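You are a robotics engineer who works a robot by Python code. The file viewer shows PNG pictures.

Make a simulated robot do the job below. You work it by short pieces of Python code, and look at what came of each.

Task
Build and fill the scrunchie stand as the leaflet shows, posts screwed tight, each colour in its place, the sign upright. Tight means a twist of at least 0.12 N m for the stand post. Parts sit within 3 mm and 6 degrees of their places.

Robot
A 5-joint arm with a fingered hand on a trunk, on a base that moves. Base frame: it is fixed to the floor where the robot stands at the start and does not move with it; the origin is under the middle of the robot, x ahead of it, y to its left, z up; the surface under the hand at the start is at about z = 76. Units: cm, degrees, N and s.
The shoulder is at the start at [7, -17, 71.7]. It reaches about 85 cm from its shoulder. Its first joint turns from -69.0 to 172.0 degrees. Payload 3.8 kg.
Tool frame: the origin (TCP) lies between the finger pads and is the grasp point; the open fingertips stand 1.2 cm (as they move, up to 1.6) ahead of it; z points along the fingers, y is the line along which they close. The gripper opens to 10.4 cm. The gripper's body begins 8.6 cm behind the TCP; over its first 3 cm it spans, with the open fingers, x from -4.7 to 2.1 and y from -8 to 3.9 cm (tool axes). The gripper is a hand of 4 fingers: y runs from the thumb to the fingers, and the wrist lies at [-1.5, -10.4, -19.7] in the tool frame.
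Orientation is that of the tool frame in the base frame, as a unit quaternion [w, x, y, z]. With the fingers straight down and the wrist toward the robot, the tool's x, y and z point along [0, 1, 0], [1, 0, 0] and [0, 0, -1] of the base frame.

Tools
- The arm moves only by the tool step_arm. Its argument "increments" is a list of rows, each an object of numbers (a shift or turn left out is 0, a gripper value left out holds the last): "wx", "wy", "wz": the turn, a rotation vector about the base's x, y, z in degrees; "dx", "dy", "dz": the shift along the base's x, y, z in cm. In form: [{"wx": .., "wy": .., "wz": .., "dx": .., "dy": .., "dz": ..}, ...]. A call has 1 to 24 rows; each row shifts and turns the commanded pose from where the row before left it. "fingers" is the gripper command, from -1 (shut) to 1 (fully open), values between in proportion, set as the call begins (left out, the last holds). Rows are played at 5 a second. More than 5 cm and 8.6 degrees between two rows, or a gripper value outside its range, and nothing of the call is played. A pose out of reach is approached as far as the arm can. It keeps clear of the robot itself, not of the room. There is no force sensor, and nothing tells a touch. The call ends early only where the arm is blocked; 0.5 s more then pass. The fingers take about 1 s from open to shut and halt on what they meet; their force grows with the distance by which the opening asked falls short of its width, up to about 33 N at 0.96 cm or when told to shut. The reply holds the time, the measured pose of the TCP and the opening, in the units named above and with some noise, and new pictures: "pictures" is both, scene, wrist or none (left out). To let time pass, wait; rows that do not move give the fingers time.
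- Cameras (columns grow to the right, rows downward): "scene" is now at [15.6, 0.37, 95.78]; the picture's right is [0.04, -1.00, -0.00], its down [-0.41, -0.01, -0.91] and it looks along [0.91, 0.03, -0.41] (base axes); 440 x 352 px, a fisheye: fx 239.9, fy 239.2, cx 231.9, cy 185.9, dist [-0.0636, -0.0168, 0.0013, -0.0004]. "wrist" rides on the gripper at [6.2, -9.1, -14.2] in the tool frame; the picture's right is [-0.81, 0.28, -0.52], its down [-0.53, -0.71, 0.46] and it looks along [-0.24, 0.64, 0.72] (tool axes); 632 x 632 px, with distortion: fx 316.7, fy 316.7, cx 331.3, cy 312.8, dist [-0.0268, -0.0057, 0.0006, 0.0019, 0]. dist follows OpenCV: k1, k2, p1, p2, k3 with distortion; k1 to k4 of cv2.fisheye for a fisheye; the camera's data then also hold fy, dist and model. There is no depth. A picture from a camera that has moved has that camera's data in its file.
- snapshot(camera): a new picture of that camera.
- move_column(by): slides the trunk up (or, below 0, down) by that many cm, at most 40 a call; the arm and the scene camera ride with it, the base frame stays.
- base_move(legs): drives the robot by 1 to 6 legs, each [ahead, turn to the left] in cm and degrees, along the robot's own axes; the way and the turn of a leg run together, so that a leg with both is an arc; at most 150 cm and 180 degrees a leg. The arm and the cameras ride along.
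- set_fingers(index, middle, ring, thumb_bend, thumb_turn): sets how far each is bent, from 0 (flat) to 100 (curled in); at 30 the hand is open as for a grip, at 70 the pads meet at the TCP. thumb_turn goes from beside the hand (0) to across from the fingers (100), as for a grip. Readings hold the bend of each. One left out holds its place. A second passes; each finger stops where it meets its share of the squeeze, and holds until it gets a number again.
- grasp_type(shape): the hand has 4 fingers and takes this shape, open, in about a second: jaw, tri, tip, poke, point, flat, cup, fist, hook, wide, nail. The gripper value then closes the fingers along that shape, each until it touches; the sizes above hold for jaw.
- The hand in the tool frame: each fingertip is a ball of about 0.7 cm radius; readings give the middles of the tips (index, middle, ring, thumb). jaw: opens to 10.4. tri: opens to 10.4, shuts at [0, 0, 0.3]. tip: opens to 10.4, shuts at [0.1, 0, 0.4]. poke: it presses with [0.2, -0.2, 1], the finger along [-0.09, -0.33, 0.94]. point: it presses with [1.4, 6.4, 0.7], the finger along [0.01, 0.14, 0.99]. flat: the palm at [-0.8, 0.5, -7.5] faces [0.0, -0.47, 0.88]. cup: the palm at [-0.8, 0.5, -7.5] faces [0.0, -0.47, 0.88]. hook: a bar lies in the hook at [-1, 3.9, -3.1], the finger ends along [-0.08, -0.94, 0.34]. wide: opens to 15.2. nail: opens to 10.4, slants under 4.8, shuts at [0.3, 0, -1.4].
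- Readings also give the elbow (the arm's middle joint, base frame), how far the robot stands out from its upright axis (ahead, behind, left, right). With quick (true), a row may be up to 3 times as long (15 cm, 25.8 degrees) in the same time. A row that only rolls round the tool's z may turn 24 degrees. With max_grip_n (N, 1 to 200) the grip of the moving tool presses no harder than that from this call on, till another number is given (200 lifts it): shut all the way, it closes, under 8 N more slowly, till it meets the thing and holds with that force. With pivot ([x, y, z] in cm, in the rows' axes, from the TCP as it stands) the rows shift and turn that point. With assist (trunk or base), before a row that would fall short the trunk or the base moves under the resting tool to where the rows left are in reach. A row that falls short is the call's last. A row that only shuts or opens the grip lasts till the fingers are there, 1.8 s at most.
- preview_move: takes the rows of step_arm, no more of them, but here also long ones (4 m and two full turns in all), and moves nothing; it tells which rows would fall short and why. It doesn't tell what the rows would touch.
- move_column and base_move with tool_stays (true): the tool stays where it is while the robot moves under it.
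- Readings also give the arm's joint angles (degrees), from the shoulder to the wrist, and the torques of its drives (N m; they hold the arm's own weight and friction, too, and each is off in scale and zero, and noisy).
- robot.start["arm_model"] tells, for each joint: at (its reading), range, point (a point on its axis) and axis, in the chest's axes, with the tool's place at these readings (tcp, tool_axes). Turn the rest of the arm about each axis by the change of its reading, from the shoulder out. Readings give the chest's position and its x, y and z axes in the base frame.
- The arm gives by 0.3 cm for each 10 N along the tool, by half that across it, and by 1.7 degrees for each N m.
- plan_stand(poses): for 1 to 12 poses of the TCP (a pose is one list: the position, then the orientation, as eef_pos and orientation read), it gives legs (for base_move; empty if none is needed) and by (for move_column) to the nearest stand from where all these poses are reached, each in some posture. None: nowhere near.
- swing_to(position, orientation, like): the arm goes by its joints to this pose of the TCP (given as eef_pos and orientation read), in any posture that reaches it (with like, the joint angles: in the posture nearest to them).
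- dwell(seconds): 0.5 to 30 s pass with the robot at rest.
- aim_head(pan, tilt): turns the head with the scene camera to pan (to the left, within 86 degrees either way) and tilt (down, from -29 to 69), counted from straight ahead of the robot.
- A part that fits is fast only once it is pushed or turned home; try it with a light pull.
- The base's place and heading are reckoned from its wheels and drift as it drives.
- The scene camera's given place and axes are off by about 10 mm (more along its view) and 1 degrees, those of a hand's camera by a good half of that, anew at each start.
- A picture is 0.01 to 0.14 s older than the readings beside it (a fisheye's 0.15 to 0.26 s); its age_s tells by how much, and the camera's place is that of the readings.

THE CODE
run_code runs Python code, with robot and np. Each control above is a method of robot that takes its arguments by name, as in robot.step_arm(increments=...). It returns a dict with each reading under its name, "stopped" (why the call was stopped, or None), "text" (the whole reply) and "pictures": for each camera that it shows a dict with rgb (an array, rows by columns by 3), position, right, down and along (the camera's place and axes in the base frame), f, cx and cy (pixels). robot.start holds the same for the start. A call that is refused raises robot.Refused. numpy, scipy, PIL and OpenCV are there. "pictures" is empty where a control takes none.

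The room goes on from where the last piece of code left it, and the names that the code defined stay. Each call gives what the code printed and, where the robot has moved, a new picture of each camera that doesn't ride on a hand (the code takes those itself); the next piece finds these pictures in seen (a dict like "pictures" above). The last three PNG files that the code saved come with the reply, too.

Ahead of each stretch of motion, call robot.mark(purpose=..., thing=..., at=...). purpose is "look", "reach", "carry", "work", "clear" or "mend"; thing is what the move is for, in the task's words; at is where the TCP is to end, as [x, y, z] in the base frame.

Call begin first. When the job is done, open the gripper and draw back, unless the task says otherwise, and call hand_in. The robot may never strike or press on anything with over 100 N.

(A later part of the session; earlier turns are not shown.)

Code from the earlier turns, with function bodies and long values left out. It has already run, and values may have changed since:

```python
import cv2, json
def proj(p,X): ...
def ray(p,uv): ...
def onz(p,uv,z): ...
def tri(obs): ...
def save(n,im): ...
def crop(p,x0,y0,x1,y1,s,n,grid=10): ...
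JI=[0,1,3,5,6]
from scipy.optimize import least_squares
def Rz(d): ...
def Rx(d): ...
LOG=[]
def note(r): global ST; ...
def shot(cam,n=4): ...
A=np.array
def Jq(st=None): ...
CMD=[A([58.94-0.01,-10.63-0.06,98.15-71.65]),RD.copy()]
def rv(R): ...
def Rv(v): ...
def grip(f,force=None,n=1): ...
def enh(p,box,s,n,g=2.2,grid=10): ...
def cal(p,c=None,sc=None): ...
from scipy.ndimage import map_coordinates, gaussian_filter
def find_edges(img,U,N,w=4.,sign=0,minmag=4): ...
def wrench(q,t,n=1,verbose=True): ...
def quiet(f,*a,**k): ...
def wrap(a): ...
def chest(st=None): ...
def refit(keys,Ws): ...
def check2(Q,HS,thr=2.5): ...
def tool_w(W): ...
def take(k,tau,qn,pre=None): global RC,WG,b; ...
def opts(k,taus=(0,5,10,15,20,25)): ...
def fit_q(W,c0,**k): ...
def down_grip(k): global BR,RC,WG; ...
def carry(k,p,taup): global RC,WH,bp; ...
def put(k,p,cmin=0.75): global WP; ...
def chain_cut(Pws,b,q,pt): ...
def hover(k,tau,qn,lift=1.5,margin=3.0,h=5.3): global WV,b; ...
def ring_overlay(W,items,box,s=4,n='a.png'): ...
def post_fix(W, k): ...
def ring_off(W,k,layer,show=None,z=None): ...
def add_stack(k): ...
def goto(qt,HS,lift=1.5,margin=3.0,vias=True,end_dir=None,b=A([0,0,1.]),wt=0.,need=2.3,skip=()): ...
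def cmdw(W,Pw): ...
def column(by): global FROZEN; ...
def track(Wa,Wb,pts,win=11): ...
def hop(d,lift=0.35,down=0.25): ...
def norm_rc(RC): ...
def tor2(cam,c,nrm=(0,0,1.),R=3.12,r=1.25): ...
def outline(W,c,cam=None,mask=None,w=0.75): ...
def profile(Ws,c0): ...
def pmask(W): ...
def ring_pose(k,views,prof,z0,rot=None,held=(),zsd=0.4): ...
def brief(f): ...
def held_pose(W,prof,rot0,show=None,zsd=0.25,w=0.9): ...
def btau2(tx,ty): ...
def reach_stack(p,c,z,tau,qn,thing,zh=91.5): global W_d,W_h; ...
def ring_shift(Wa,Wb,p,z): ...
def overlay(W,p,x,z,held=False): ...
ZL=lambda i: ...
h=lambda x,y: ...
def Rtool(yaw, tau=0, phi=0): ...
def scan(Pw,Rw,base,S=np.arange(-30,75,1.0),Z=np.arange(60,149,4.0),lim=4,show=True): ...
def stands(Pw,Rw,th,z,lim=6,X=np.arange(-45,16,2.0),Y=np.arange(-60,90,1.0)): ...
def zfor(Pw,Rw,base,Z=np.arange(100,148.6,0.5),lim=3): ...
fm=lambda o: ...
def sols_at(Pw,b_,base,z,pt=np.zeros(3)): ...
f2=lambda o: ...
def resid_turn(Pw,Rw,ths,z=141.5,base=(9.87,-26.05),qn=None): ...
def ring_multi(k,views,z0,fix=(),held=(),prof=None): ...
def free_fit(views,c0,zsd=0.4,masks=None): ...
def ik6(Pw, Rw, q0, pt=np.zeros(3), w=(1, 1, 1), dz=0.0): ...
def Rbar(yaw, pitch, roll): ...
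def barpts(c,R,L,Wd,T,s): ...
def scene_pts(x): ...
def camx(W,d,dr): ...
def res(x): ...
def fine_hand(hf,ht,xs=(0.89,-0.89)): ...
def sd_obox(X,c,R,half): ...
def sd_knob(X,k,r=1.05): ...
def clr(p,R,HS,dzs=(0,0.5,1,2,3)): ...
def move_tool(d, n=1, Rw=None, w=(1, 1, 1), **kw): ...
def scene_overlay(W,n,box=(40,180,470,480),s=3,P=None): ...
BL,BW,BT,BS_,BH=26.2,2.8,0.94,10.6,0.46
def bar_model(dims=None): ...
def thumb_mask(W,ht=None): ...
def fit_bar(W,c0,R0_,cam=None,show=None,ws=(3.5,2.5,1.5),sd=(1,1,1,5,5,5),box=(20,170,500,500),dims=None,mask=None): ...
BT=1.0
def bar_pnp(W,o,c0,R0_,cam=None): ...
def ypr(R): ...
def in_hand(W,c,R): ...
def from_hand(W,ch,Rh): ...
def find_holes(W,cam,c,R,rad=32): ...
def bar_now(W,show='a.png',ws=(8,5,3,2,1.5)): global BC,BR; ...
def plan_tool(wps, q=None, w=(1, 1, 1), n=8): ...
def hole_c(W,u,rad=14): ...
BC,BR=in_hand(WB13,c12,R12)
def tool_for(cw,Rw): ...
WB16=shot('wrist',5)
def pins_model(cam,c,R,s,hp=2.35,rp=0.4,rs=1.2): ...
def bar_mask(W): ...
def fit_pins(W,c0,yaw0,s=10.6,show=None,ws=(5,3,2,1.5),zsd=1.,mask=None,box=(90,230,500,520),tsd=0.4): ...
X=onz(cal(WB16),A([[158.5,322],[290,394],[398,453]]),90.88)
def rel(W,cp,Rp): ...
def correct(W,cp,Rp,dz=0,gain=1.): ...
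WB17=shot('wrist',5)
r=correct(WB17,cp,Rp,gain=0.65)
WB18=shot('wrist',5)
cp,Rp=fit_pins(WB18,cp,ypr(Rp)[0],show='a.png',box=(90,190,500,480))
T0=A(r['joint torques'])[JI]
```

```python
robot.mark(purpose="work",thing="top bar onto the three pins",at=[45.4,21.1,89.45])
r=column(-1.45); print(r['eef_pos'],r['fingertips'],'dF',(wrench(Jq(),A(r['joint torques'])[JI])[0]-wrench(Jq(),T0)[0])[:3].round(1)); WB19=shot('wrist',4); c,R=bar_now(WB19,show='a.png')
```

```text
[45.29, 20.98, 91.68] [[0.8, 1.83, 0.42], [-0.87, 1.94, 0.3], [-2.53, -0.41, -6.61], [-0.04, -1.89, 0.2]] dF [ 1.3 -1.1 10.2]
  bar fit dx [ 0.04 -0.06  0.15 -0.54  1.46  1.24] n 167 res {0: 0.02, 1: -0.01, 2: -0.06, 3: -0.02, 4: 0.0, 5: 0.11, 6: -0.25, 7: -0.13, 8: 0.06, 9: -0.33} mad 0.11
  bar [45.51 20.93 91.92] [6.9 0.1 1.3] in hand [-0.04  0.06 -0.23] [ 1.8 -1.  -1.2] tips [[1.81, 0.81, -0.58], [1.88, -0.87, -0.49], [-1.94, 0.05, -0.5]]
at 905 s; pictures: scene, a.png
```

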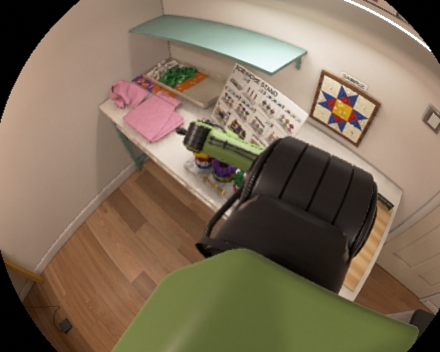

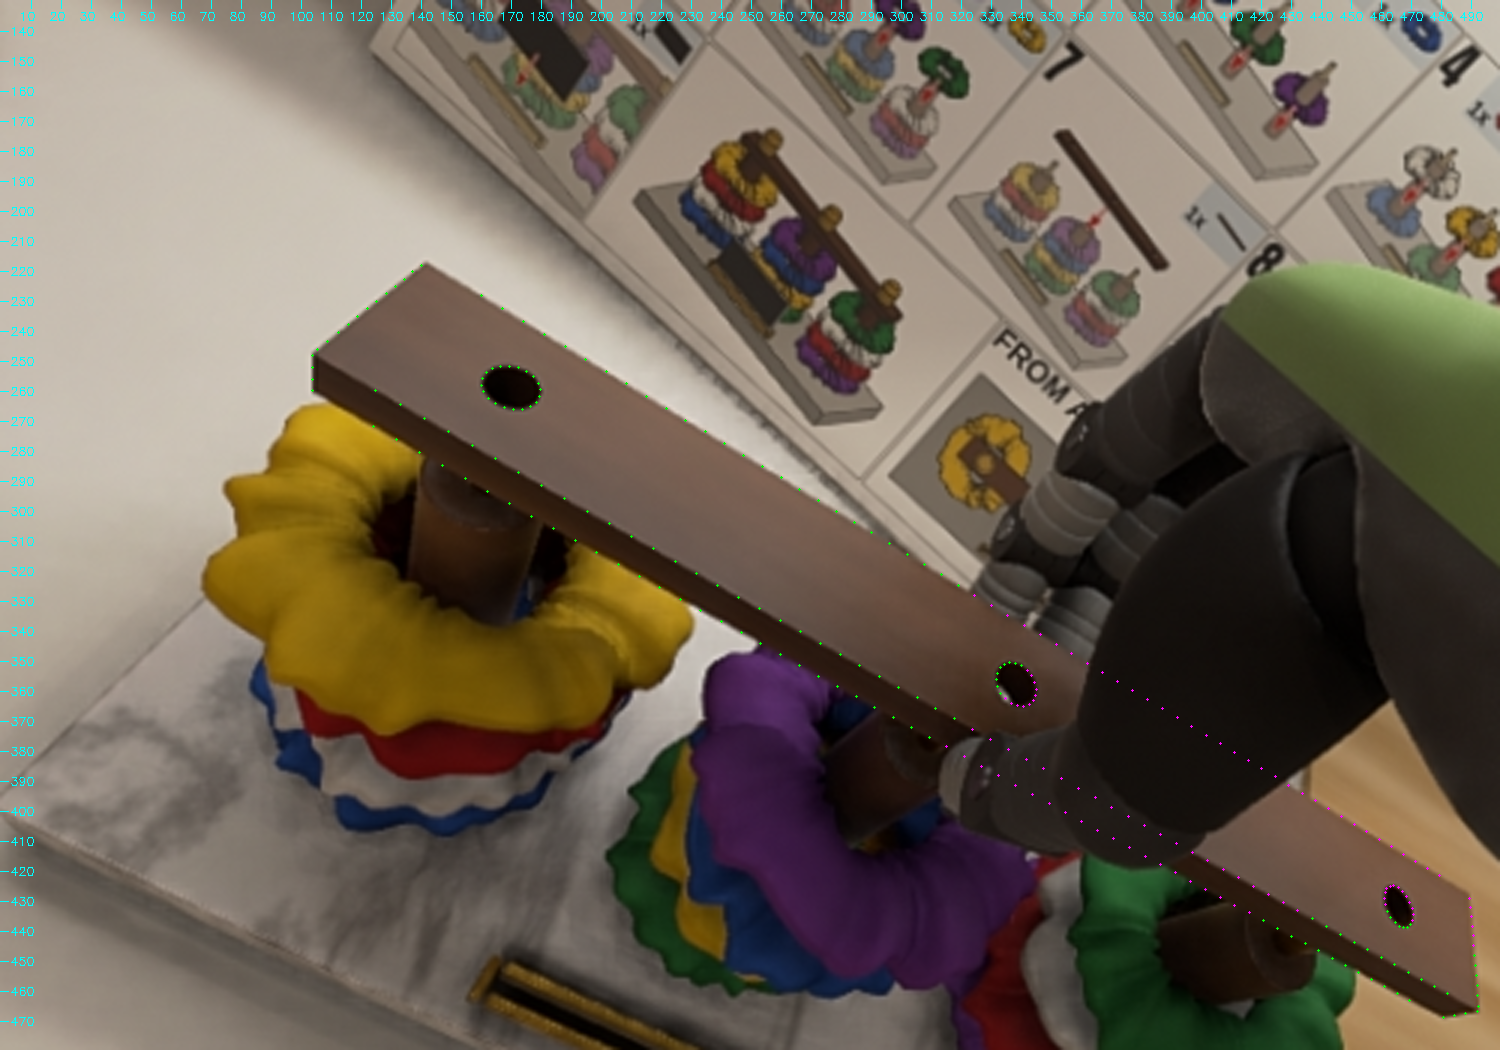

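```python
cp2,Rp2=fit_pins(WB19,cp,ypr(Rp)[0],show='a.png',box=(90,190,500,480),zsd=0.2); H=rel(WB19,cp2,Rp2)
save('b.png',np.hstack([enh(W,bx,16,'c.png') for W,bx in ((WB19,(150,240,190,280)),(WB19,(318,338,358,378)),(WB19,(445,412,485,452)))]))
```

```text
pins [45.52 21.1  88.44] [5.6 0.1 0. ] n 30 mad 0.31 {0: 0.0, 2: -0.0, 20: 0.2, 22: -0.4}
  hole bottoms - shoulders [[-0.29, -0.18, 2.5], [-0.04, -0.17, 2.49], [0.2, -0.17, 2.47]] angles [1.3 0.1 1.3]
at 905 s; pictures: a.png, c.png, b.png
```

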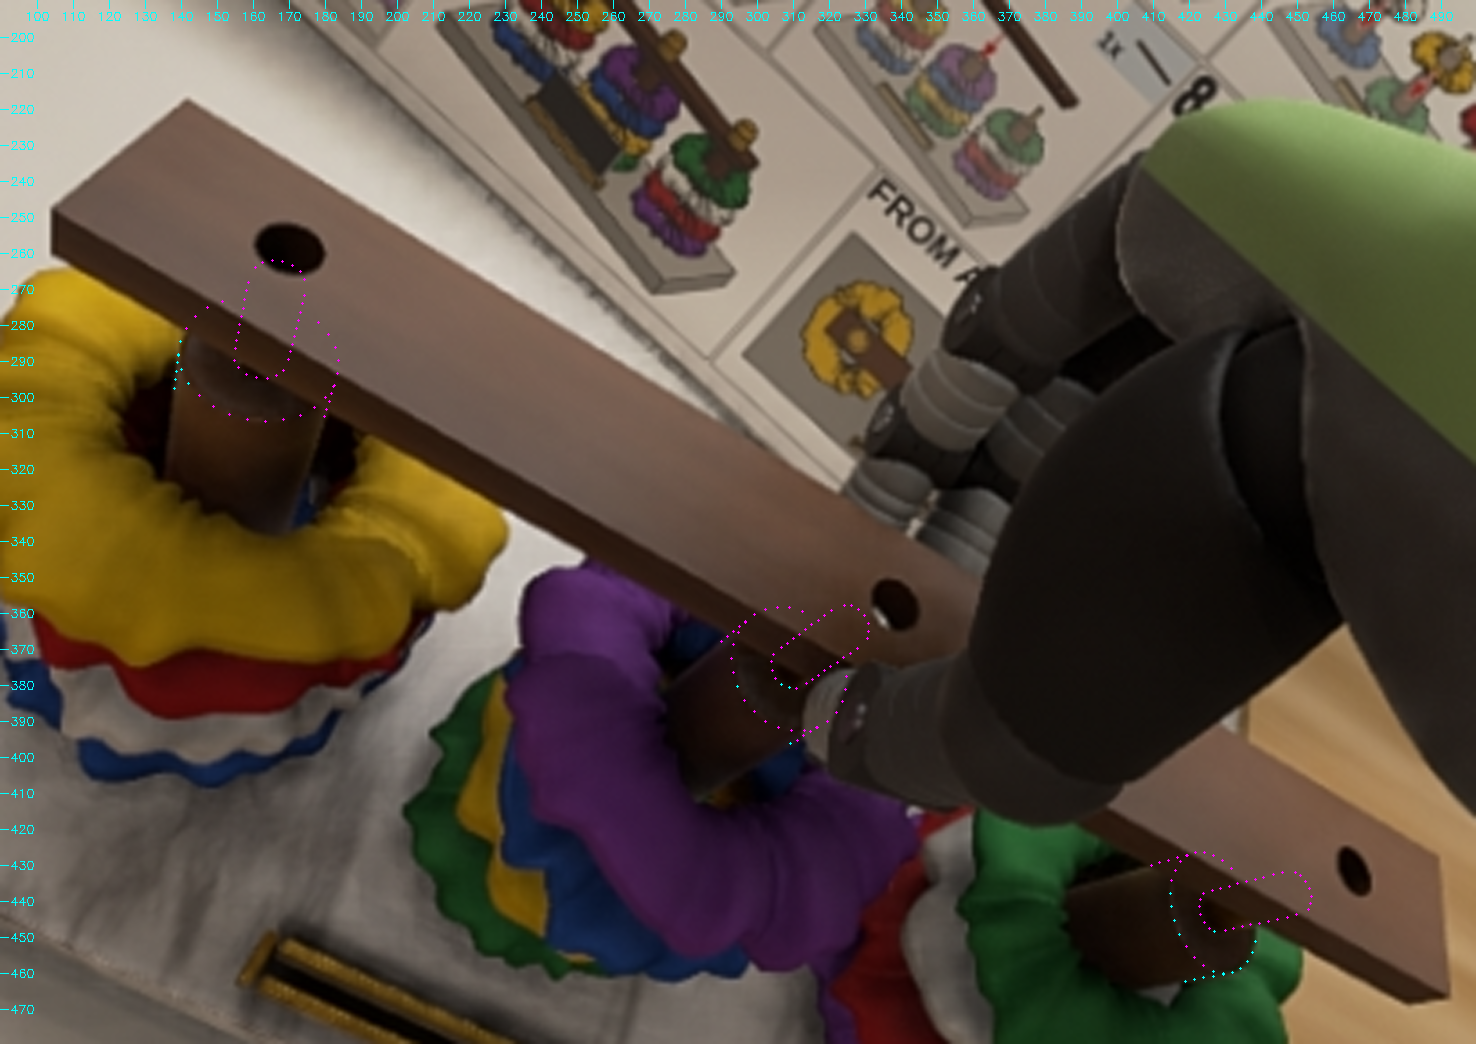

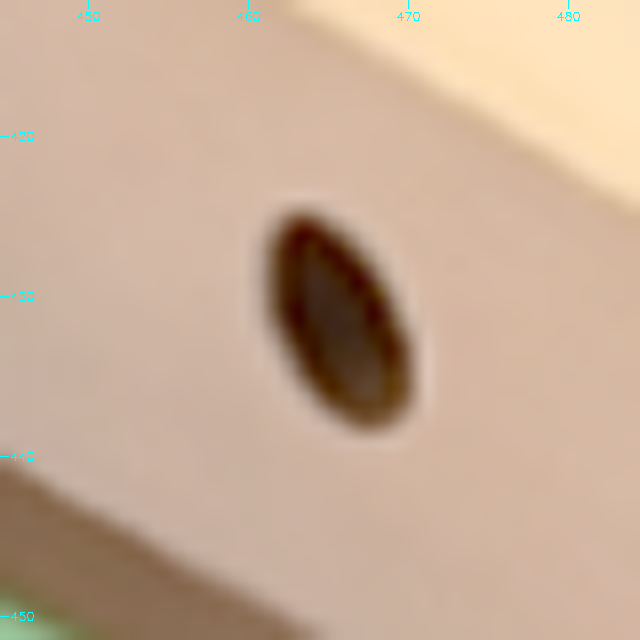

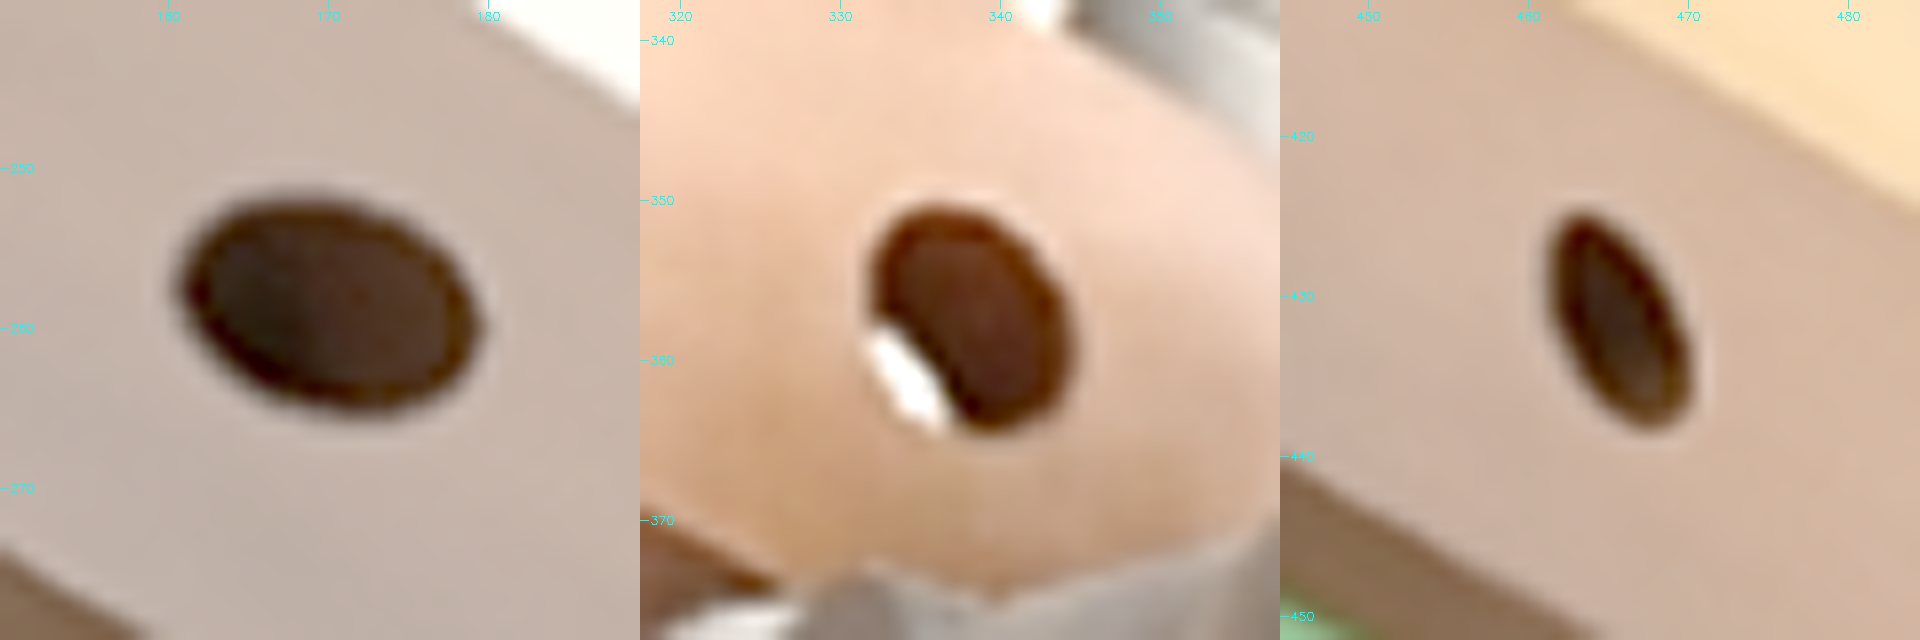

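```python
robot.mark(purpose="mend",thing="top bar (sat on the pin tips): lift off and line up",at=[45.4,21.1,92.2])
r=column(0.95); WB20=shot('wrist',6); print('dF',(wrench(Jq(),A(r['joint torques'])[JI])[0]-wrench(Jq(),T0)[0])[:3].round(1)); c,R=bar_now(WB20,show=None); cp3,Rp3=fit_pins(WB20,cp,ypr(Rp)[0],show='a.png',box=(90,190,500,480),zsd=0.2); H=rel(WB20,cp3,Rp3)
# bundle of static features, tied to the pins
def lk(Wa,Wb,pts,guess,win=13):
    f=lambda W:(lambda g:np.clip(128+5*(gaussian_filter(g,0.6)-gaussian_filter(g,5))*(90/(gaussian_filter(g,12)+15)),0,255).astype(np.uint8))(W['rgbf'].mean(2))
    a,b_=f(Wa),f(Wb); p,st,_=cv2.calcOpticalFlowPyrLK(a,b_,A(pts,np.float32),A(guess,np.float32).copy(),winSize=(win,win),maxLevel=1,flags=cv2.OPTFLOW_USE_INITIAL_FLOW)
    q,st2,_=cv2.calcOpticalFlowPyrLK(b_,a,p,A(pts,np.float32).copy(),winSize=(win,win),maxLevel=1,flags=cv2.OPTFLOW_USE_INITIAL_FLOW); return p,(st[:,0]>0)&(np.linalg.norm(q-pts,axis=1)<0.3)
# same partial view on the full picture -> bias of the partial fit
m=thumb_mask(WB16).copy(); cam=cal(WB16); cpf,Rpf=quiet(fit_pins,WB16,cp,5.5)
for dep in (3.3,2.8):
    V=A([cpf+Rpf@[a*BW/2,b_*BL/2,dep+z] for a in(1,-1) for b_ in np.linspace(-1,1,9) for z in (0,BT)]); pos=cam['position']-[0,0,5.0+(3.3-dep)]
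    # shadow of the bar on the shoulder plane, seen in the high picture
    Vs=pos+(V-pos)*((cpf[2]-pos[2])/(V[:,2]-pos[2]))[:,None]; mm=np.zeros_like(m); cv2.fillConvexPoly(mm,cv2.convexHull(proj(cam,Vs).round().astype(np.int32)),1); mm=cv2.dilate(mm,np.ones((5,5),np.uint8))
    c_,R_=quiet(fit_pins,WB16,cpf,5.5,mask=m|mm,zsd=0.2); print(dep,'partial-full',(c_-cpf).round(3),(ypr(R_)-ypr(Rpf)).round(2))
```

```text
dF [-0.2  0.2 -0.7]
  bar fit dx [-0.03  0.03 -0.09  0.85 -0.66  0.25] n 165 res {0: -0.02, 1: -0.09, 2: 0.06, 3: -0.03, 4: 0.01, 5: 0.13, 6: -0.14, 7: -0.14, 8: 0.09, 9: -0.39} mad 0.13
  bar [45.47 20.78 92.34] [7.2 0.7 0.6] in hand [-0.    0.03 -0.14] [ 1.1 -0.2 -1.5] tips [[1.83, 0.75, -0.53], [1.84, -1.01, -0.56], [-1.94, 0.09, -0.51]]
  pins [45.57 20.94 88.52] [5.3 0.1 0. ] n 38 mad 0.27 {0: -0.2, 2: -0.8, 12: -0.8, 14: -0.1, 20: 0.0, 22: 0.2, 24: -0.3}
  hole bottoms - shoulders [[-0.48, -0.14, 2.94], [-0.13, -0.13, 2.82], [0.23, -0.13, 2.71]] angles [1.9 0.6 0.6]
3.3 partial-full [0.016 0.005 0.001] [0.  0.2 1.4]
2.8 partial-full [ 0.031  0.006 -0.024] [0.1 0.1 1.4]
at 906 s; pictures: scene, a.png
```

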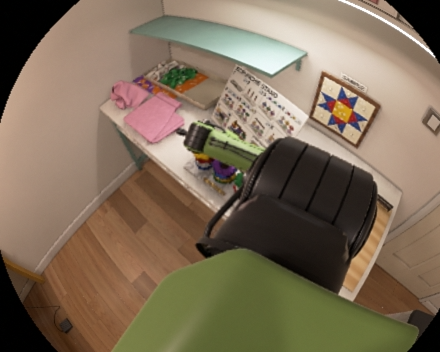

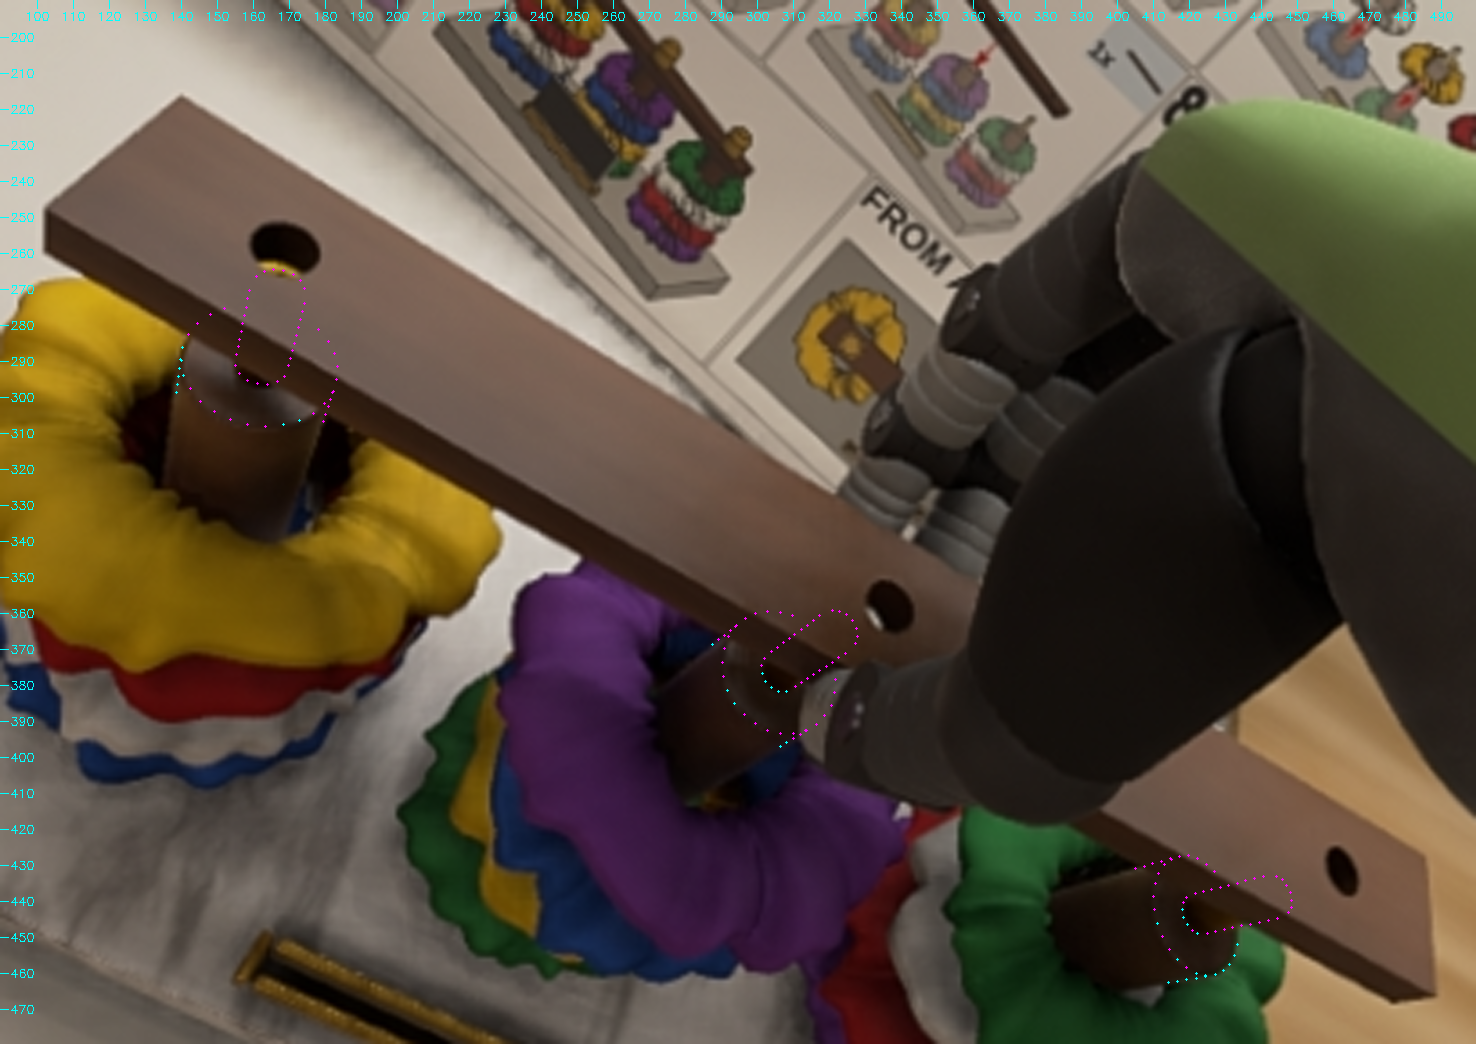

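```python
def nimg(W):
    if 'ni' not in W: g=W['rgbf'].mean(2); W['ni']=np.clip(128+4*(gaussian_filter(g,0.6)-gaussian_filter(g,5))*(90/(gaussian_filter(g,12)+15)),0,255).astype(np.uint8)
    return W['ni']
def lk(Wa,Wb,pts,guess,win=13,lv=1):
    a,b_=nimg(Wa),nimg(Wb); pts=A(pts,np.float32); p,st,_=cv2.calcOpticalFlowPyrLK(a,b_,pts,A(guess,np.float32).copy(),winSize=(win,win),maxLevel=lv,flags=cv2.OPTFLOW_USE_INITIAL_FLOW)
    q,st2,_=cv2.calcOpticalFlowPyrLK(b_,a,p,pts.copy(),winSize=(win,win),maxLevel=0,flags=cv2.OPTFLOW_USE_INITIAL_FLOW); return p.astype(float),(st[:,0]>0)&(np.linalg.norm(q-pts,axis=1)<0.3)
occ=lambda W:cv2.dilate(thumb_mask(W)|bar_mask(W)|cv2.fillPoly(np.zeros((632,632),np.uint8),[A([[400,210],[632,240],[632,600],[540,470],[440,370],[395,280]])],1),np.ones((15,15),np.uint8))
m=(occ(WB18)==0).astype(np.uint8); m[:12]=m[-12:]=0; m[:,:12]=m[:,-12:]=0; m[:,560:]=0; m[560:]=0
F=cv2.goodFeaturesToTrack(nimg(WB18),400,0.02,7,mask=m)[:,0].astype(float)
c18,c16=cal(WB18),cal(WB16); best=np.full(len(F),9.);U16=F.copy();XF=np.zeros((len(F),3)); D18=ray(c18,F)
for dist in (16,19,22,25,29,34,40,48,58):
    g=proj(c16,c18['position']+D18*dist); u,ok=lk(WB18,WB16,F,g,win=15)
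    for i in np.nonzero(ok)[0]:
        X,e=tri([(c18,F[i]),(c16,u[i])]); er=np.abs(e).max()+0.02*np.linalg.norm(u[i]-g[i])
        if er<best[i] and 12<np.linalg.norm(X-c18['position'])<70: best[i]=er;U16[i]=u[i];XF[i]=X
o16=occ(WB16); ui=np.clip(U16.round().astype(int),0,631); k=(best<1.6)&(o16[ui[:,1],ui[:,0]]==0); F,U16,XF=F[k],U16[k],XF[k]; print(len(F))
Ws=[WB16,WB17,WB18,WB19,WB20]; obs=[]
for W in Ws:
    if W is WB16: obs.append((U16,np.ones(len(F),bool)))
    elif W is WB18: obs.append((F,np.ones(len(F),bool)))
    else:
        u,ok=lk(WB18,W,F,proj(cal(W),XF)); ui=np.clip(u.round().astype(int),0,631); obs.append((u,ok&(occ(W)[ui[:,1],ui[:,0]]==0)))
def edges_of(W,c,R,cam):
    img=gaussian_filter(W['rgbf'],(0.5,0.5,0)); hm=thumb_mask(W)|bar_mask(W); U,N,tag=pins_model(cam,c,R,10.6); E,ok=find_edges(img,U,N,1.5,sign=0,minmag=4); Ui=np.clip(U.round().astype(int),0,631); return E,N,ok&(hm[Ui[:,1],Ui[:,0]]==0)&(tag%10!=3)
CP,RPn=cpf.copy(),Rz(ypr(Rpf)[0]); ED=[]; x0=[]
for W in Ws:
    c_,R_=quiet(fit_pins,W,cp,5.5,zsd=0.2); ED.append(edges_of(W,c_,R_,cal(W))); x0+=list(CP-c_)+[0,0,0]
nF=len(F)
def resb(x):
    X=x[33:].reshape(-1,3); out=[]
    for i,W in enumerate(Ws):
        e=x[6*i:6*i+6]; cam=camx(W,e[:3],e[3:]); u,ok=obs[i]; out.append(((proj(cam,X)-u)[ok]/(0.5 if W is WB16 else 0.15)).ravel())
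        E,N,ok=ED[i]; out.append(((E-pins_model(cam,CP,RPn,10.6,rp=x[30],rs=x[31])[0])*N).sum(1)[ok]/0.35); out.append(np.r_[e[:3]/0.3,e[3:]/0.3])
    return np.concatenate(out+[(X-XF).ravel()/3,[x[32]]])
so=least_squares(resb,np.r_[x0,0.4,1.2,0,XF.ravel()],loss='cauchy',max_nfev=25); xb=so.x; XF=xb[33:].reshape(-1,3); print('radii',xb[30:32].round(3),xb[:30].reshape(5,6).round(2))
good=np.ones(nF,bool)
for i,W in enumerate(Ws):
    e=xb[6*i:6*i+6]; r_=np.linalg.norm(proj(camx(W,e[:3],e[3:]),XF)-obs[i][0],axis=1); good&=~(obs[i][1]&(r_>(1.2 if i==0 else 0.4)))
F,XF=F[good],XF[good]; print(len(F))
def reg(W,ref=WB18):
    u,ok=lk(ref,W,F,proj(cal(W),XF)); ui=np.clip(u.round().astype(int),0,631); ok&=occ(W)[ui[:,1],ui[:,0]]==0
    so=least_squares(lambda e:np.r_[((proj(camx(W,e[:3],e[3:]),XF)-u)[ok]/0.15).ravel(),e/0.5],np.zeros(6),loss='cauchy'); e=so.x; dR=Rv(np.radians(e[3:])); p=cal(W)['position']
    print('  reg n',ok.sum(),'mad',(np.median(abs(so.fun[:-6]))*0.15).round(2),end=''); return p+dR.T@(CP-p-e[:3]),dR.T@RPn
for W in (WB18,WB20):
    sv=(BC,BR); quiet(bar_now,W,show=None); H=rel(W,*reg(W))
```

```text
329
radii [0.381 1.191] [[ 0.03  0.01 -0.   -0.02  0.01 -0.01]
 [ 0.06  0.09  0.02  0.01 -0.02  0.05]
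 [ 0.04 -0.   -0.03 -0.02 -0.02  0.08]
 [-0.08  0.07  0.06 -0.01 -0.03 -0.09]
 [-0.05  0.21  0.03  0.01  0.07 -0.01]]
310
  reg n 310 mad 0.02  hole bottoms - shoulders [[-0.11, -0.09, 3.38], [-0.07, -0.09, 3.32], [-0.03, -0.09, 3.26]] angles [0.2 0.3 0.1]
  reg n 307 mad 0.02  hole bottoms - shoulders [[-0.39, -0.13, 2.96], [-0.09, -0.12, 2.83], [0.22, -0.12, 2.7]] angles [1.7 0.7 0.6]
at 906 s; pictures: none, as the robot has not moved
```

```python
def measure(n=5,show=None):
    global WM,CPn,RPm
    WM=shot('wrist',n); quiet(bar_now,WM,show=show); CPn,RPm=reg(WM); return rel(WM,CPn,RPm)
def align(pitch=0.,dz=0.,gain=1.,off=(0,0),yaw=0.):
    c,R=from_hand(WM,BC,BR); pt,Rt=tool_w(WM); Rd=RPm@Rz(yaw)@Rx(pitch); dR=Rd@R.T; hb_=c+R@[0,0,-BT]; Hm=RPm.T@(hb_-CPn); d=-RPm@[Hm[0]-off[0],Hm[1]-off[1],0]+(hb_+dR@(pt-hb_)-pt)
    pc,Rc=chest(); return move_tool(d*gain+[0,0,dz],1,Rw=Rv(rv(dR)*gain)@Rc@CMD[1],w=(1,0.3,2))
WM=WB20; quiet(bar_now,WM,show=None); CPn,RPm=reg(WM)
r=align(pitch=-1.0,dz=0.05,gain=0.9); H=measure()
```

```text
reg n 307 mad 0.02  q [  -2.   37.  101. -106.   99.] e [0.  0.8 0. ]
  reg n 303 mad 0.07  hole bottoms - shoulders [[-0.11, 0.08, 2.91], [0.04, 0.08, 2.88], [0.19, 0.08, 2.85]] angles [0.8 0.2 0.4]
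at 906 s; pictures: scene
```

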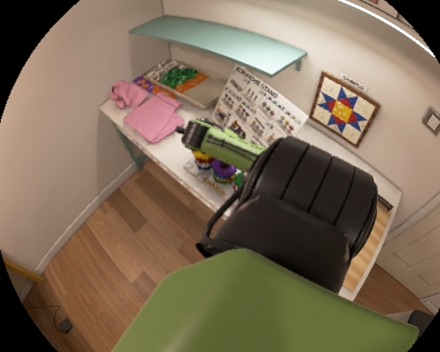

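```python
H=measure(); print(BC.round(2),np.degrees(rv(BR@A([[0,1,0],[1,0,0],[0,0,-1.]]))).round(1))
pc,Rc=chest(); pt,Rt=tool_w(WM); print((RPm.T@(pt-CPn)).round(2),ypr(RPm.T@Rt@Rtool(0).T),'cmd',(pc+Rc@CMD[0]).round(2),ypr(Rc@CMD[1]@Rtool(0).T))
for W in (WB18,WB19,WB20):
    c_,R_=quiet(reg,W); pt,Rt=tool_w(W); print((R_.T@(pt-c_)).round(2),ypr(R_.T@Rt@Rtool(0).T),A(W['st']['joint angles'])[JI])
print(Jq())
```

```text
reg n 303 mad 0.07  hole bottoms - shoulders [[-0.11, 0.08, 2.91], [0.04, 0.08, 2.88], [0.19, 0.08, 2.85]] angles [0.8 0.2 0.4]
[ 0.02  0.   -0.15] [ 0.6  0.9 -2. ]
[0.05 0.06 3.73] [-1.2 -0.8 -0.3] cmd [45.55 21.08 92.27] [ 4.1 -0.8 -0.2]
[-0.09 -0.12  4.23] [ 0.2  0.9 -0.2] [  -3.9   36.7  102.2 -103.8  100. ]
[-0.1  -0.11  3.23] [ 0.1  1.1 -0.5] [  -3.6   37.   103.  -104.8   99.9]
[-0.11 -0.13  3.69] [ 0.2  0.9 -0.4] [  -3.9   36.9  102.8 -104.5   99.9]
[  -2.    36.5  101.1 -106.3   98.9]
at 906 s; pictures: none, as the robot has not moved
```

```python
def align(pitch=0.,dz=0.,gain=1.,off=(0,0),yaw=0.,n=3):
    c,R=from_hand(WM,BC,BR); pt,Rt=tool_w(WM); Rd=RPm@Rz(yaw)@Rx(pitch); dR=Rd@R.T; hb_=c+R@[0,0,-BT]; Hm=RPm.T@(hb_-CPn); d=-RPm@[Hm[0]-off[0],Hm[1]-off[1],0]+(hb_+dR@(pt-hb_)-pt)
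    pc,Rc=chest(); return move_tool(d*gain+[0,0,dz],n,Rw=Rv(rv(dR)*gain)@Rc@CMD[1],w=(1,0.3,2))
r=align(pitch=-0.8,dz=-0.08,gain=0.9); H=measure(); print(BC.round(2),np.degrees(rv(BR@A([[0,1,0],[1,0,0],[0,0,-1.]]))).round(1))
```

```text
q [  -1.   36.  100. -107.   99.] e [0.  0.6 0. ]
  reg n 294 mad 0.09  hole bottoms - shoulders [[0.07, -0.02, 2.73], [-0.08, -0.02, 2.76], [-0.23, -0.02, 2.8]] angles [-0.8 -0.2  0.6]
[ 0.03 -0.02 -0.12] [ 0.6  1.2 -1.2]
at 908 s; pictures: scene
```

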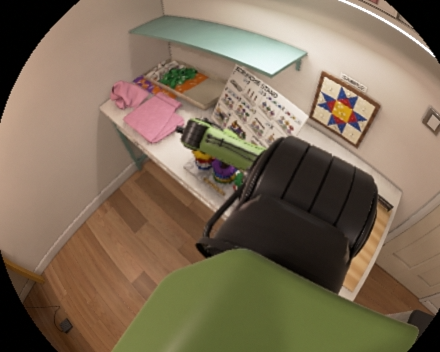

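```python
for i in range(3):
    r=note(robot.dwell(seconds=0.5)); H=measure(2); print(r['t'],BC.round(2),np.degrees(rv(BR@A([[0,1,0],[1,0,0],[0,0,-1.]]))).round(1),A(r['fingertips'])[[0,1,3]].tolist(),r['finger_gap'])
```

```text
reg n 294 mad 0.09  hole bottoms - shoulders [[0.14, -0.07, 2.52], [-0.1, -0.07, 2.76], [-0.33, -0.06, 2.99]] angles [-1.3 -1.3  0.7]
908.1 [ 0.02 -0.01 -0.13] [ 0.7  0.1 -0.7] [[0.89, 1.78, 0.32], [-0.9, 1.91, 0.41], [0.04, -1.92, 0.33]] 2.39
  reg n 295 mad 0.09  hole bottoms - shoulders [[0.14, -0.08, 2.51], [-0.1, -0.07, 2.75], [-0.34, -0.07, 3.0]] angles [-1.3 -1.3  0.7]
908.6 [ 0.03 -0.01 -0.13] [ 0.8  0.  -0.7] [[0.89, 1.78, 0.32], [-0.9, 1.91, 0.41], [0.04, -1.92, 0.33]] 2.39
  reg n 294 mad 0.09  hole bottoms - shoulders [[0.14, -0.07, 2.51], [-0.09, -0.07, 2.76], [-0.33, -0.06, 3.0]] angles [-1.3 -1.3  0.7]
909.1 [ 0.03 -0.01 -0.13] [ 0.7  0.  -0.7] [[0.89, 1.78, 0.32], [-0.9, 1.91, 0.41], [0.04, -1.92, 0.33]] 2.39
at 909 s; pictures: scene
```

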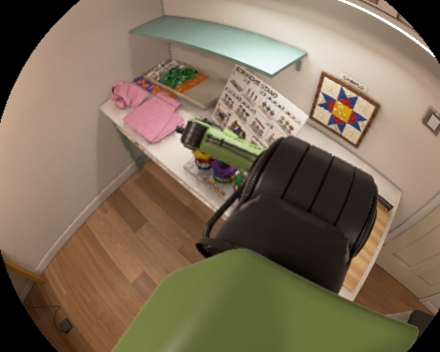

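```python
def settle(): return note(robot.dwell(seconds=0.5))
r=align(pitch=-1.0,dz=0.03,gain=0.9); settle(); H=measure(); print(BC.round(2),np.degrees(rv(BR@A([[0,1,0],[1,0,0],[0,0,-1.]]))).round(1))
```

```text
q [  -2.   37.  100. -106.   98.] e [0.  0.5 0. ]
  reg n 303 mad 0.08  hole bottoms - shoulders [[0.07, 0.11, 2.59], [0.0, 0.12, 2.8], [-0.06, 0.12, 3.01]] angles [-0.3 -1.1  0.6]
[ 0.03 -0.01 -0.13] [ 0.7  0.  -0.7]
at 911 s; pictures: scene
```

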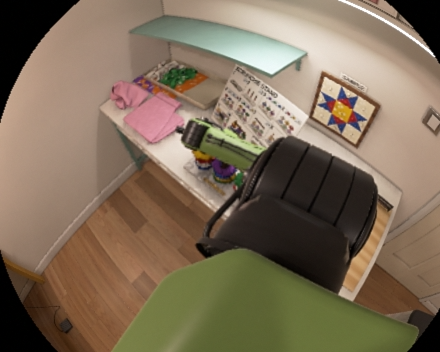

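```python
def tweak(d,yaw=0.,pitch=0.,n=2):
    pc,Rc=chest(); return move_tool(RPn@A(d,float),n,Rw=Rz(yaw)@Rv(RPn[:,0]*np.radians(pitch))@Rc@CMD[1],w=(1,0.3,2))
r=tweak([0,-0.04,0],yaw=0.25); settle(); H=measure(); print(BC.round(2),np.degrees(rv(BR@A([[0,1,0],[1,0,0],[0,0,-1.]]))).round(1))
```

```text
q [  -2.   37.  100. -106.   98.] e [-0. -0. -0.]
  reg n 303 mad 0.08  hole bottoms - shoulders [[-0.04, 0.03, 2.6], [-0.01, 0.03, 2.81], [0.02, 0.04, 3.02]] angles [ 0.2 -1.1  0.5]
[ 0.03 -0.01 -0.13] [ 0.7  0.  -0.7]
at 912 s; pictures: scene
```

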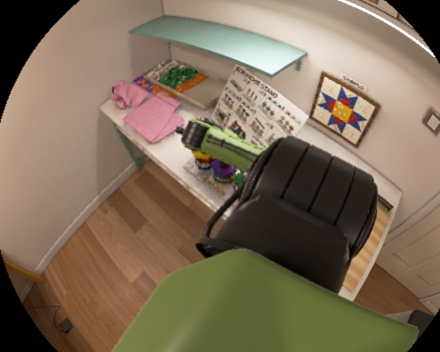

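```python
robot.mark(purpose="work",thing="top bar onto the three pins",at=[45.4,21.1,89.45])
T0=A(LOG[-1]['joint torques'])[JI]; F0=wrench(Jq(),T0)[0]
r=column(-0.8); print('dF',(wrench(Jq(),A(r['joint torques'])[JI])[0]-F0)[:3].round(1)); H=measure(show='a.png'); print(BC.round(2),np.degrees(rv(BR@A([[0,1,0],[1,0,0],[0,0,-1.]]))).round(1))
```

```text
dF [ 0.4 -0.4  2.2]
  reg n 288 mad 0.09  hole bottoms - shoulders [[-0.06, 0.03, 1.75], [-0.03, 0.03, 1.98], [0.01, 0.04, 2.21]] angles [ 0.2 -1.3  0.7]
[ 0.03 -0.01 -0.13] [ 0.7 -0.1 -0.7]
at 913 s; pictures: scene, a.png
```

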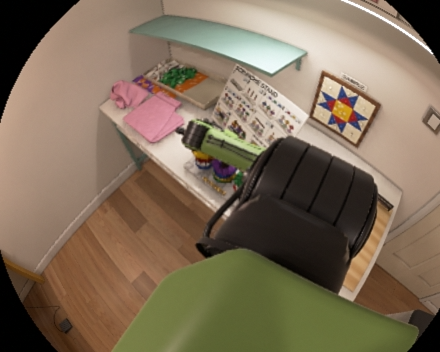

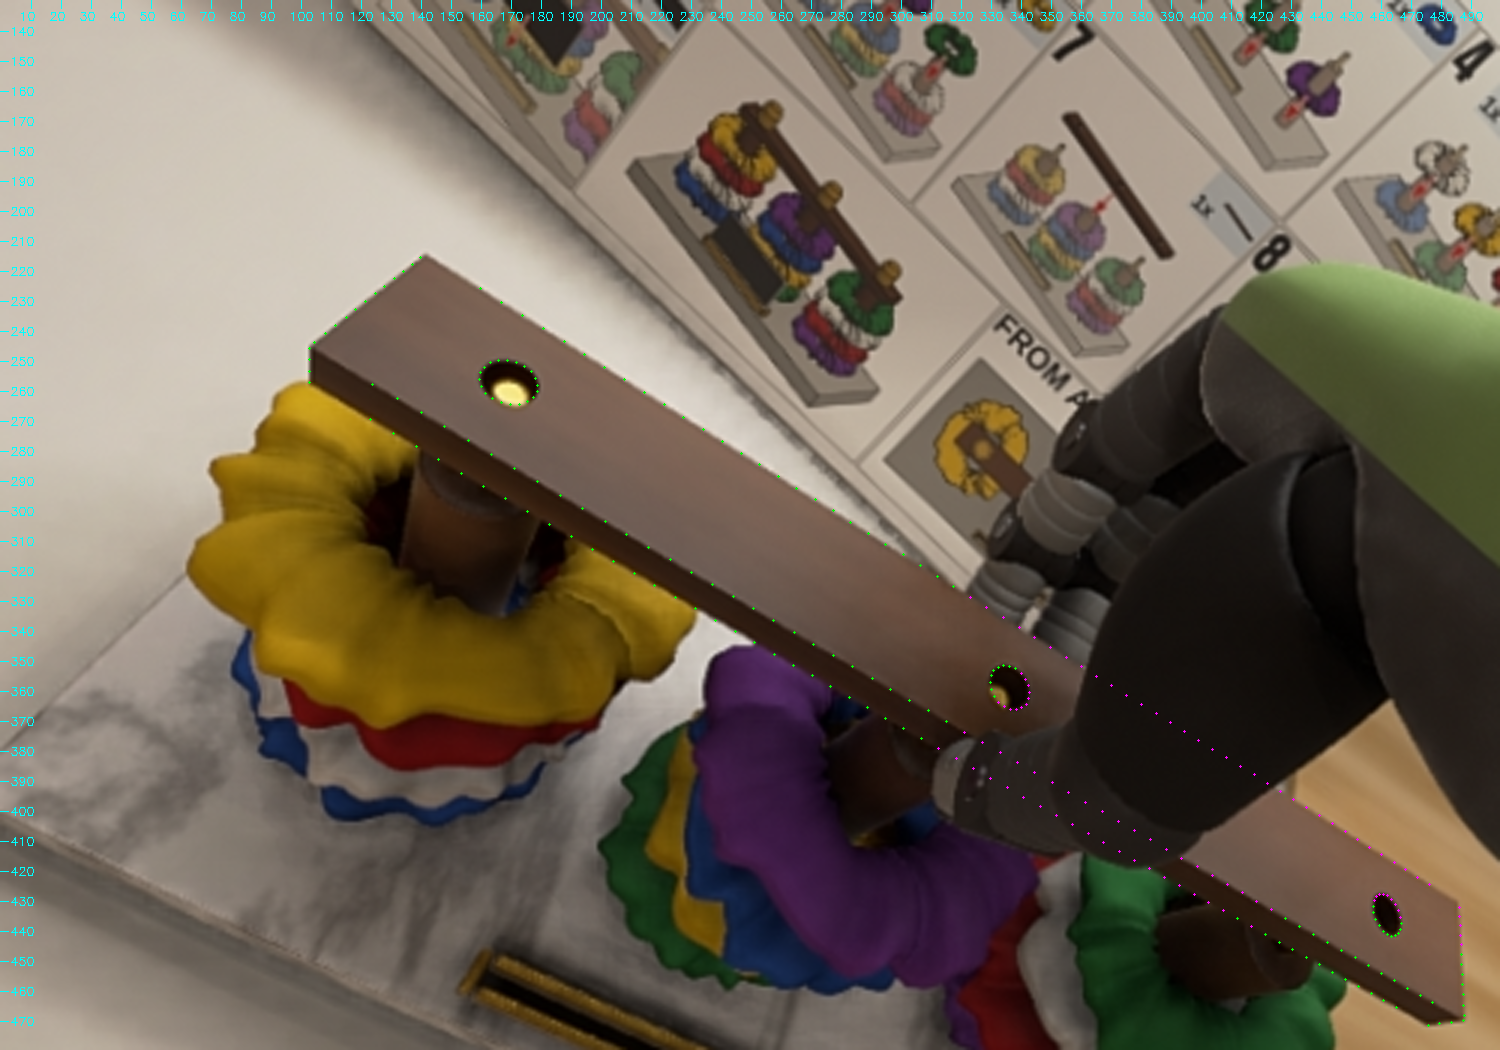

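```python
r=column(-2.08); print('dF',(wrench(Jq(),A(r['joint torques'])[JI])[0]-F0)[:3].round(1)); H=measure(show='a.png'); print(BC.round(2),np.degrees(rv(BR@A([[0,1,0],[1,0,0],[0,0,-1.]]))).round(1), chest()[0])
```

```text
dF [ 0.  -1.7  3.5]
  reg n 272 mad 0.13  hole bottoms - shoulders [[-0.04, 0.06, 0.07], [-0.03, 0.06, 0.05], [-0.02, 0.06, 0.03]] angles [0.1 0.1 0.2]
[ 0.02 -0.02 -0.16] [ 0.3  1.1 -0.6] [  9.87 -26.1  135.65]
at 913 s; pictures: scene, a.png
```

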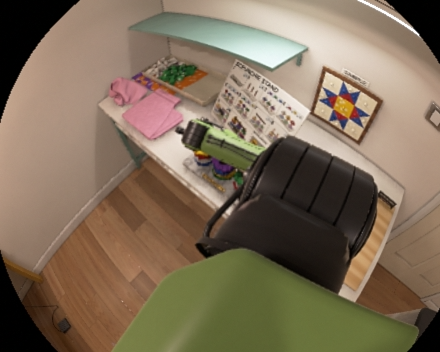

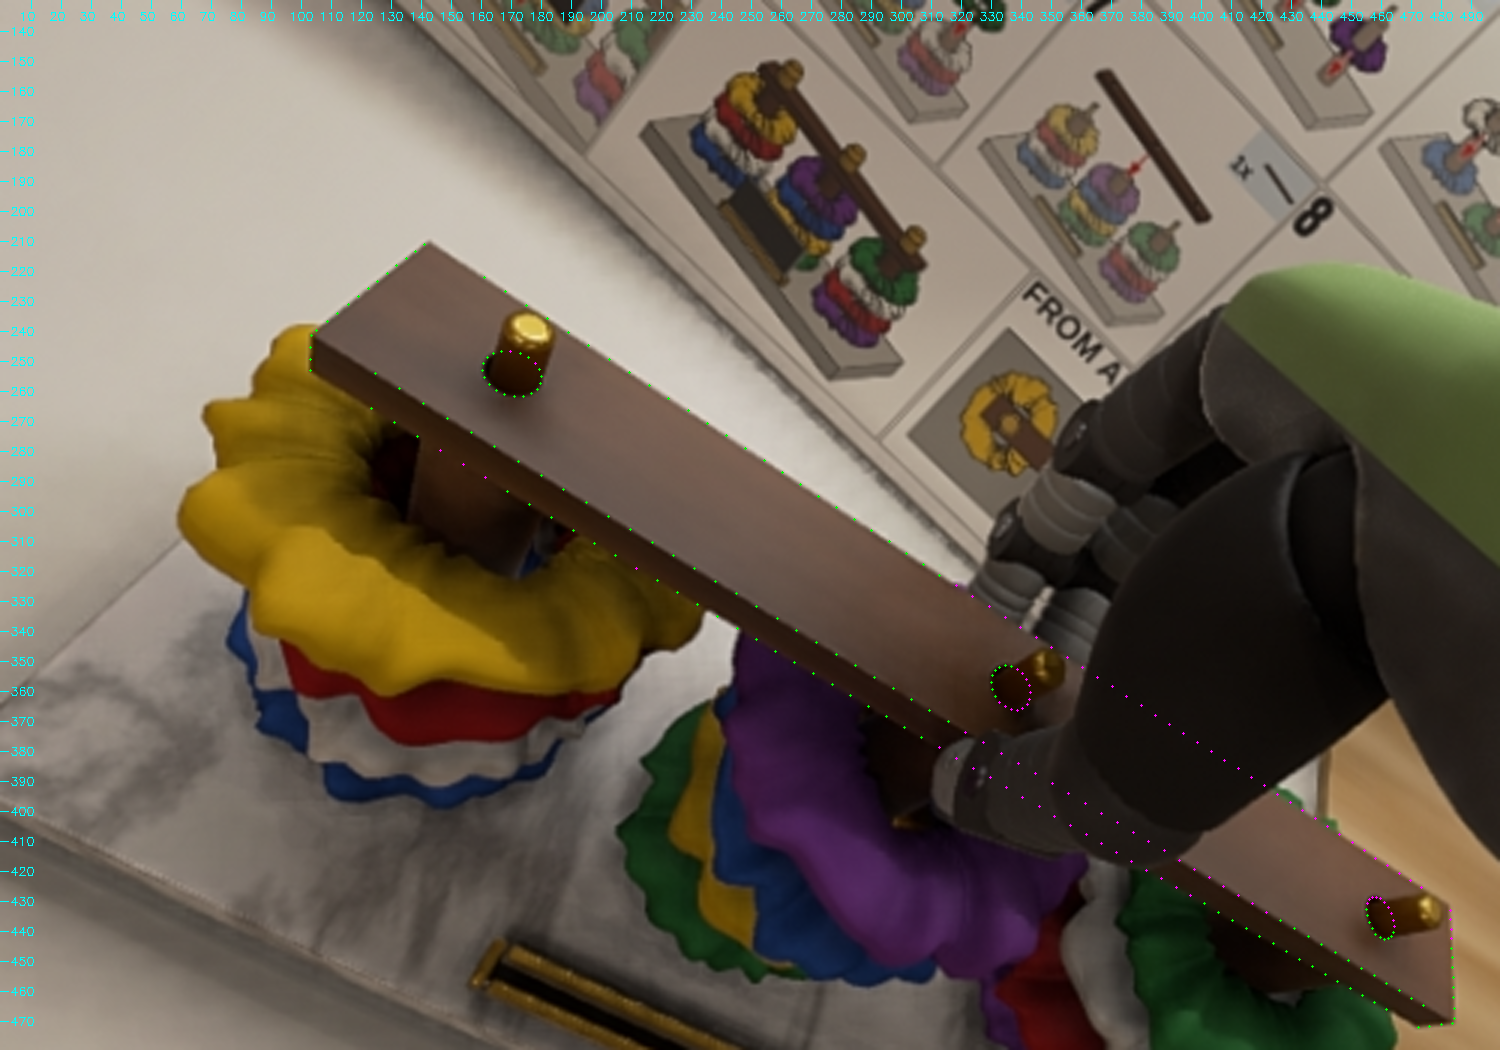

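```python
r=column(-0.25); print('dF',(wrench(Jq(),A(r['joint torques'])[JI])[0]-F0)[:3].round(1)); H=measure(3)
robot.mark(purpose="clear",thing="top bar",at=[45.4,21.1,94.0])
r=grip(-0.12,22,n=2); WB21=shot('wrist',5); print(r['fingertips'],r['finger_gap'])
c,R=from_hand(WB21,BC,BR); c,R=fit_bar(WB21,c,R,show='a.png',box=(0,130,500,480)); c_,R_=reg(WB21); print('bar in stand frame',(R_.T@(c-c_)).round(2),ypr(R_.T@R))
PO={k:tuple((CP+RPn@[0,y,0])[:2]) for k,y in (('L',10.6),('M',0),('R',-10.6))}; print(PO,CP,ypr(RPn))
pc,Rc=chest(); BS=(pc[0],pc[1],104.55)
for z in (132,134,135.4,137,138.5,140):
    print('z',z)
    for nm,P in (('k1',[82.29,-16.89,78.6]),('k2',[82.68,-21.35,78.6]),('k3',[83.14,-25.82,78.6]),('L',[*PO['L'],91.4]),('M',[*PO['M'],91.4]),('R',[*PO['R'],91.4])):
        print('  ',nm,f2(sols_at(P,A([0,0,1.]),BS,z)))
```

```text
dF [ 0.3 -1.7  7.3]
  reg n 269 mad 0.12  hole bottoms - shoulders [[-0.05, 0.07, 0.08], [-0.04, 0.07, 0.06], [-0.03, 0.07, 0.03]] angles [ 0.   0.1 -0.4]
[[0.92, 2.98, 0.41], [-0.87, 2.94, 0.38], [-2.53, -0.75, -5.61], [-0.02, -3.07, 0.33]] 4.6
  bar fit dx [ 0.03  0.08  0.3   0.12 -0.24  0.  ] n 169 res {0: 0.03, 1: 0.0, 2: -0.1, 3: -0.06, 4: -0.0, 5: 0.09, 6: 0.01, 7: 0.12, 8: 0.46, 9: -0.12} mad 0.11
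  reg n 267 mad 0.14bar in stand frame [-0.04  0.06  1.04] [ 0.1  0.1 -0.5]
{'L': (np.float64(44.4398055953405), np.float64(31.683335780819167)), 'M': (np.float64(45.455770572054874), np.float64(21.132136078127072)), 'R': (np.float64(46.471735548769246), np.float64(10.580936375434977))} [45.45577057 21.13213608 88.51642928] [ 5.5  0.  -0. ]
z 132
   k1 []
   k2 []
   k3 []
   L [(25, [13, 36, 93, -97, 74], 0.49)]
   M [(158, [-58, 104, 84, 36, 59], 0.73)]
   R []
z 134
   k1 [(12, [-57, 53, 44, -3, 134], 0.48)]
   k2 [(7, [-58, 50, 41, -2, 137], 0.48)]
   k3 [(3, [-56, 47, 34, 3, 137], 0.46)]
   L [(28, [11, 36, 91, -92, 73], 0.47)]
   M [(138, [-55, 98, 90, 19, 70], 1.34)]
   R []
z 135.4
   k1 [(15, [-51, 50, 37, 2, 126], 0.35)]
   k2 [(10, [-51, 48, 32, 4, 129], 0.38)]
   k3 []
   L [(30, [10, 35, 90, -89, 72], 0.47)]
   M [(119, [-53, 93, 97, 2, 81], 1.29)]
   R []
z 137
   k1 []
   k2 []
   k3 []
   L [(33, [9, 35, 88, -84, 70], 0.48)]
   M []
   R [(54, [-60, 83, 124, -62, 126], 0.84)]
z 138.5
   k1 []
   k2 []
   k3 []
   L [(36, [8, 34, 86, -80, 68], 0.47)]
   M [(8, [-4, 37, 101, -102, 98], 0.14)]
   R [(55, [-54, 71, 121, -60, 112], 0.46)]
z 140
   k1 []
   k2 []
   k3 []
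   L [(38, [7, 34, 84, -76, 67], 0.47)]
   M [(18, [-8, 37, 101, -93, 92], 0.2)]
   R [(55, [-49, 64, 118, -59, 103], 0.27)]
at 916 s; pictures: scene, a.png
```

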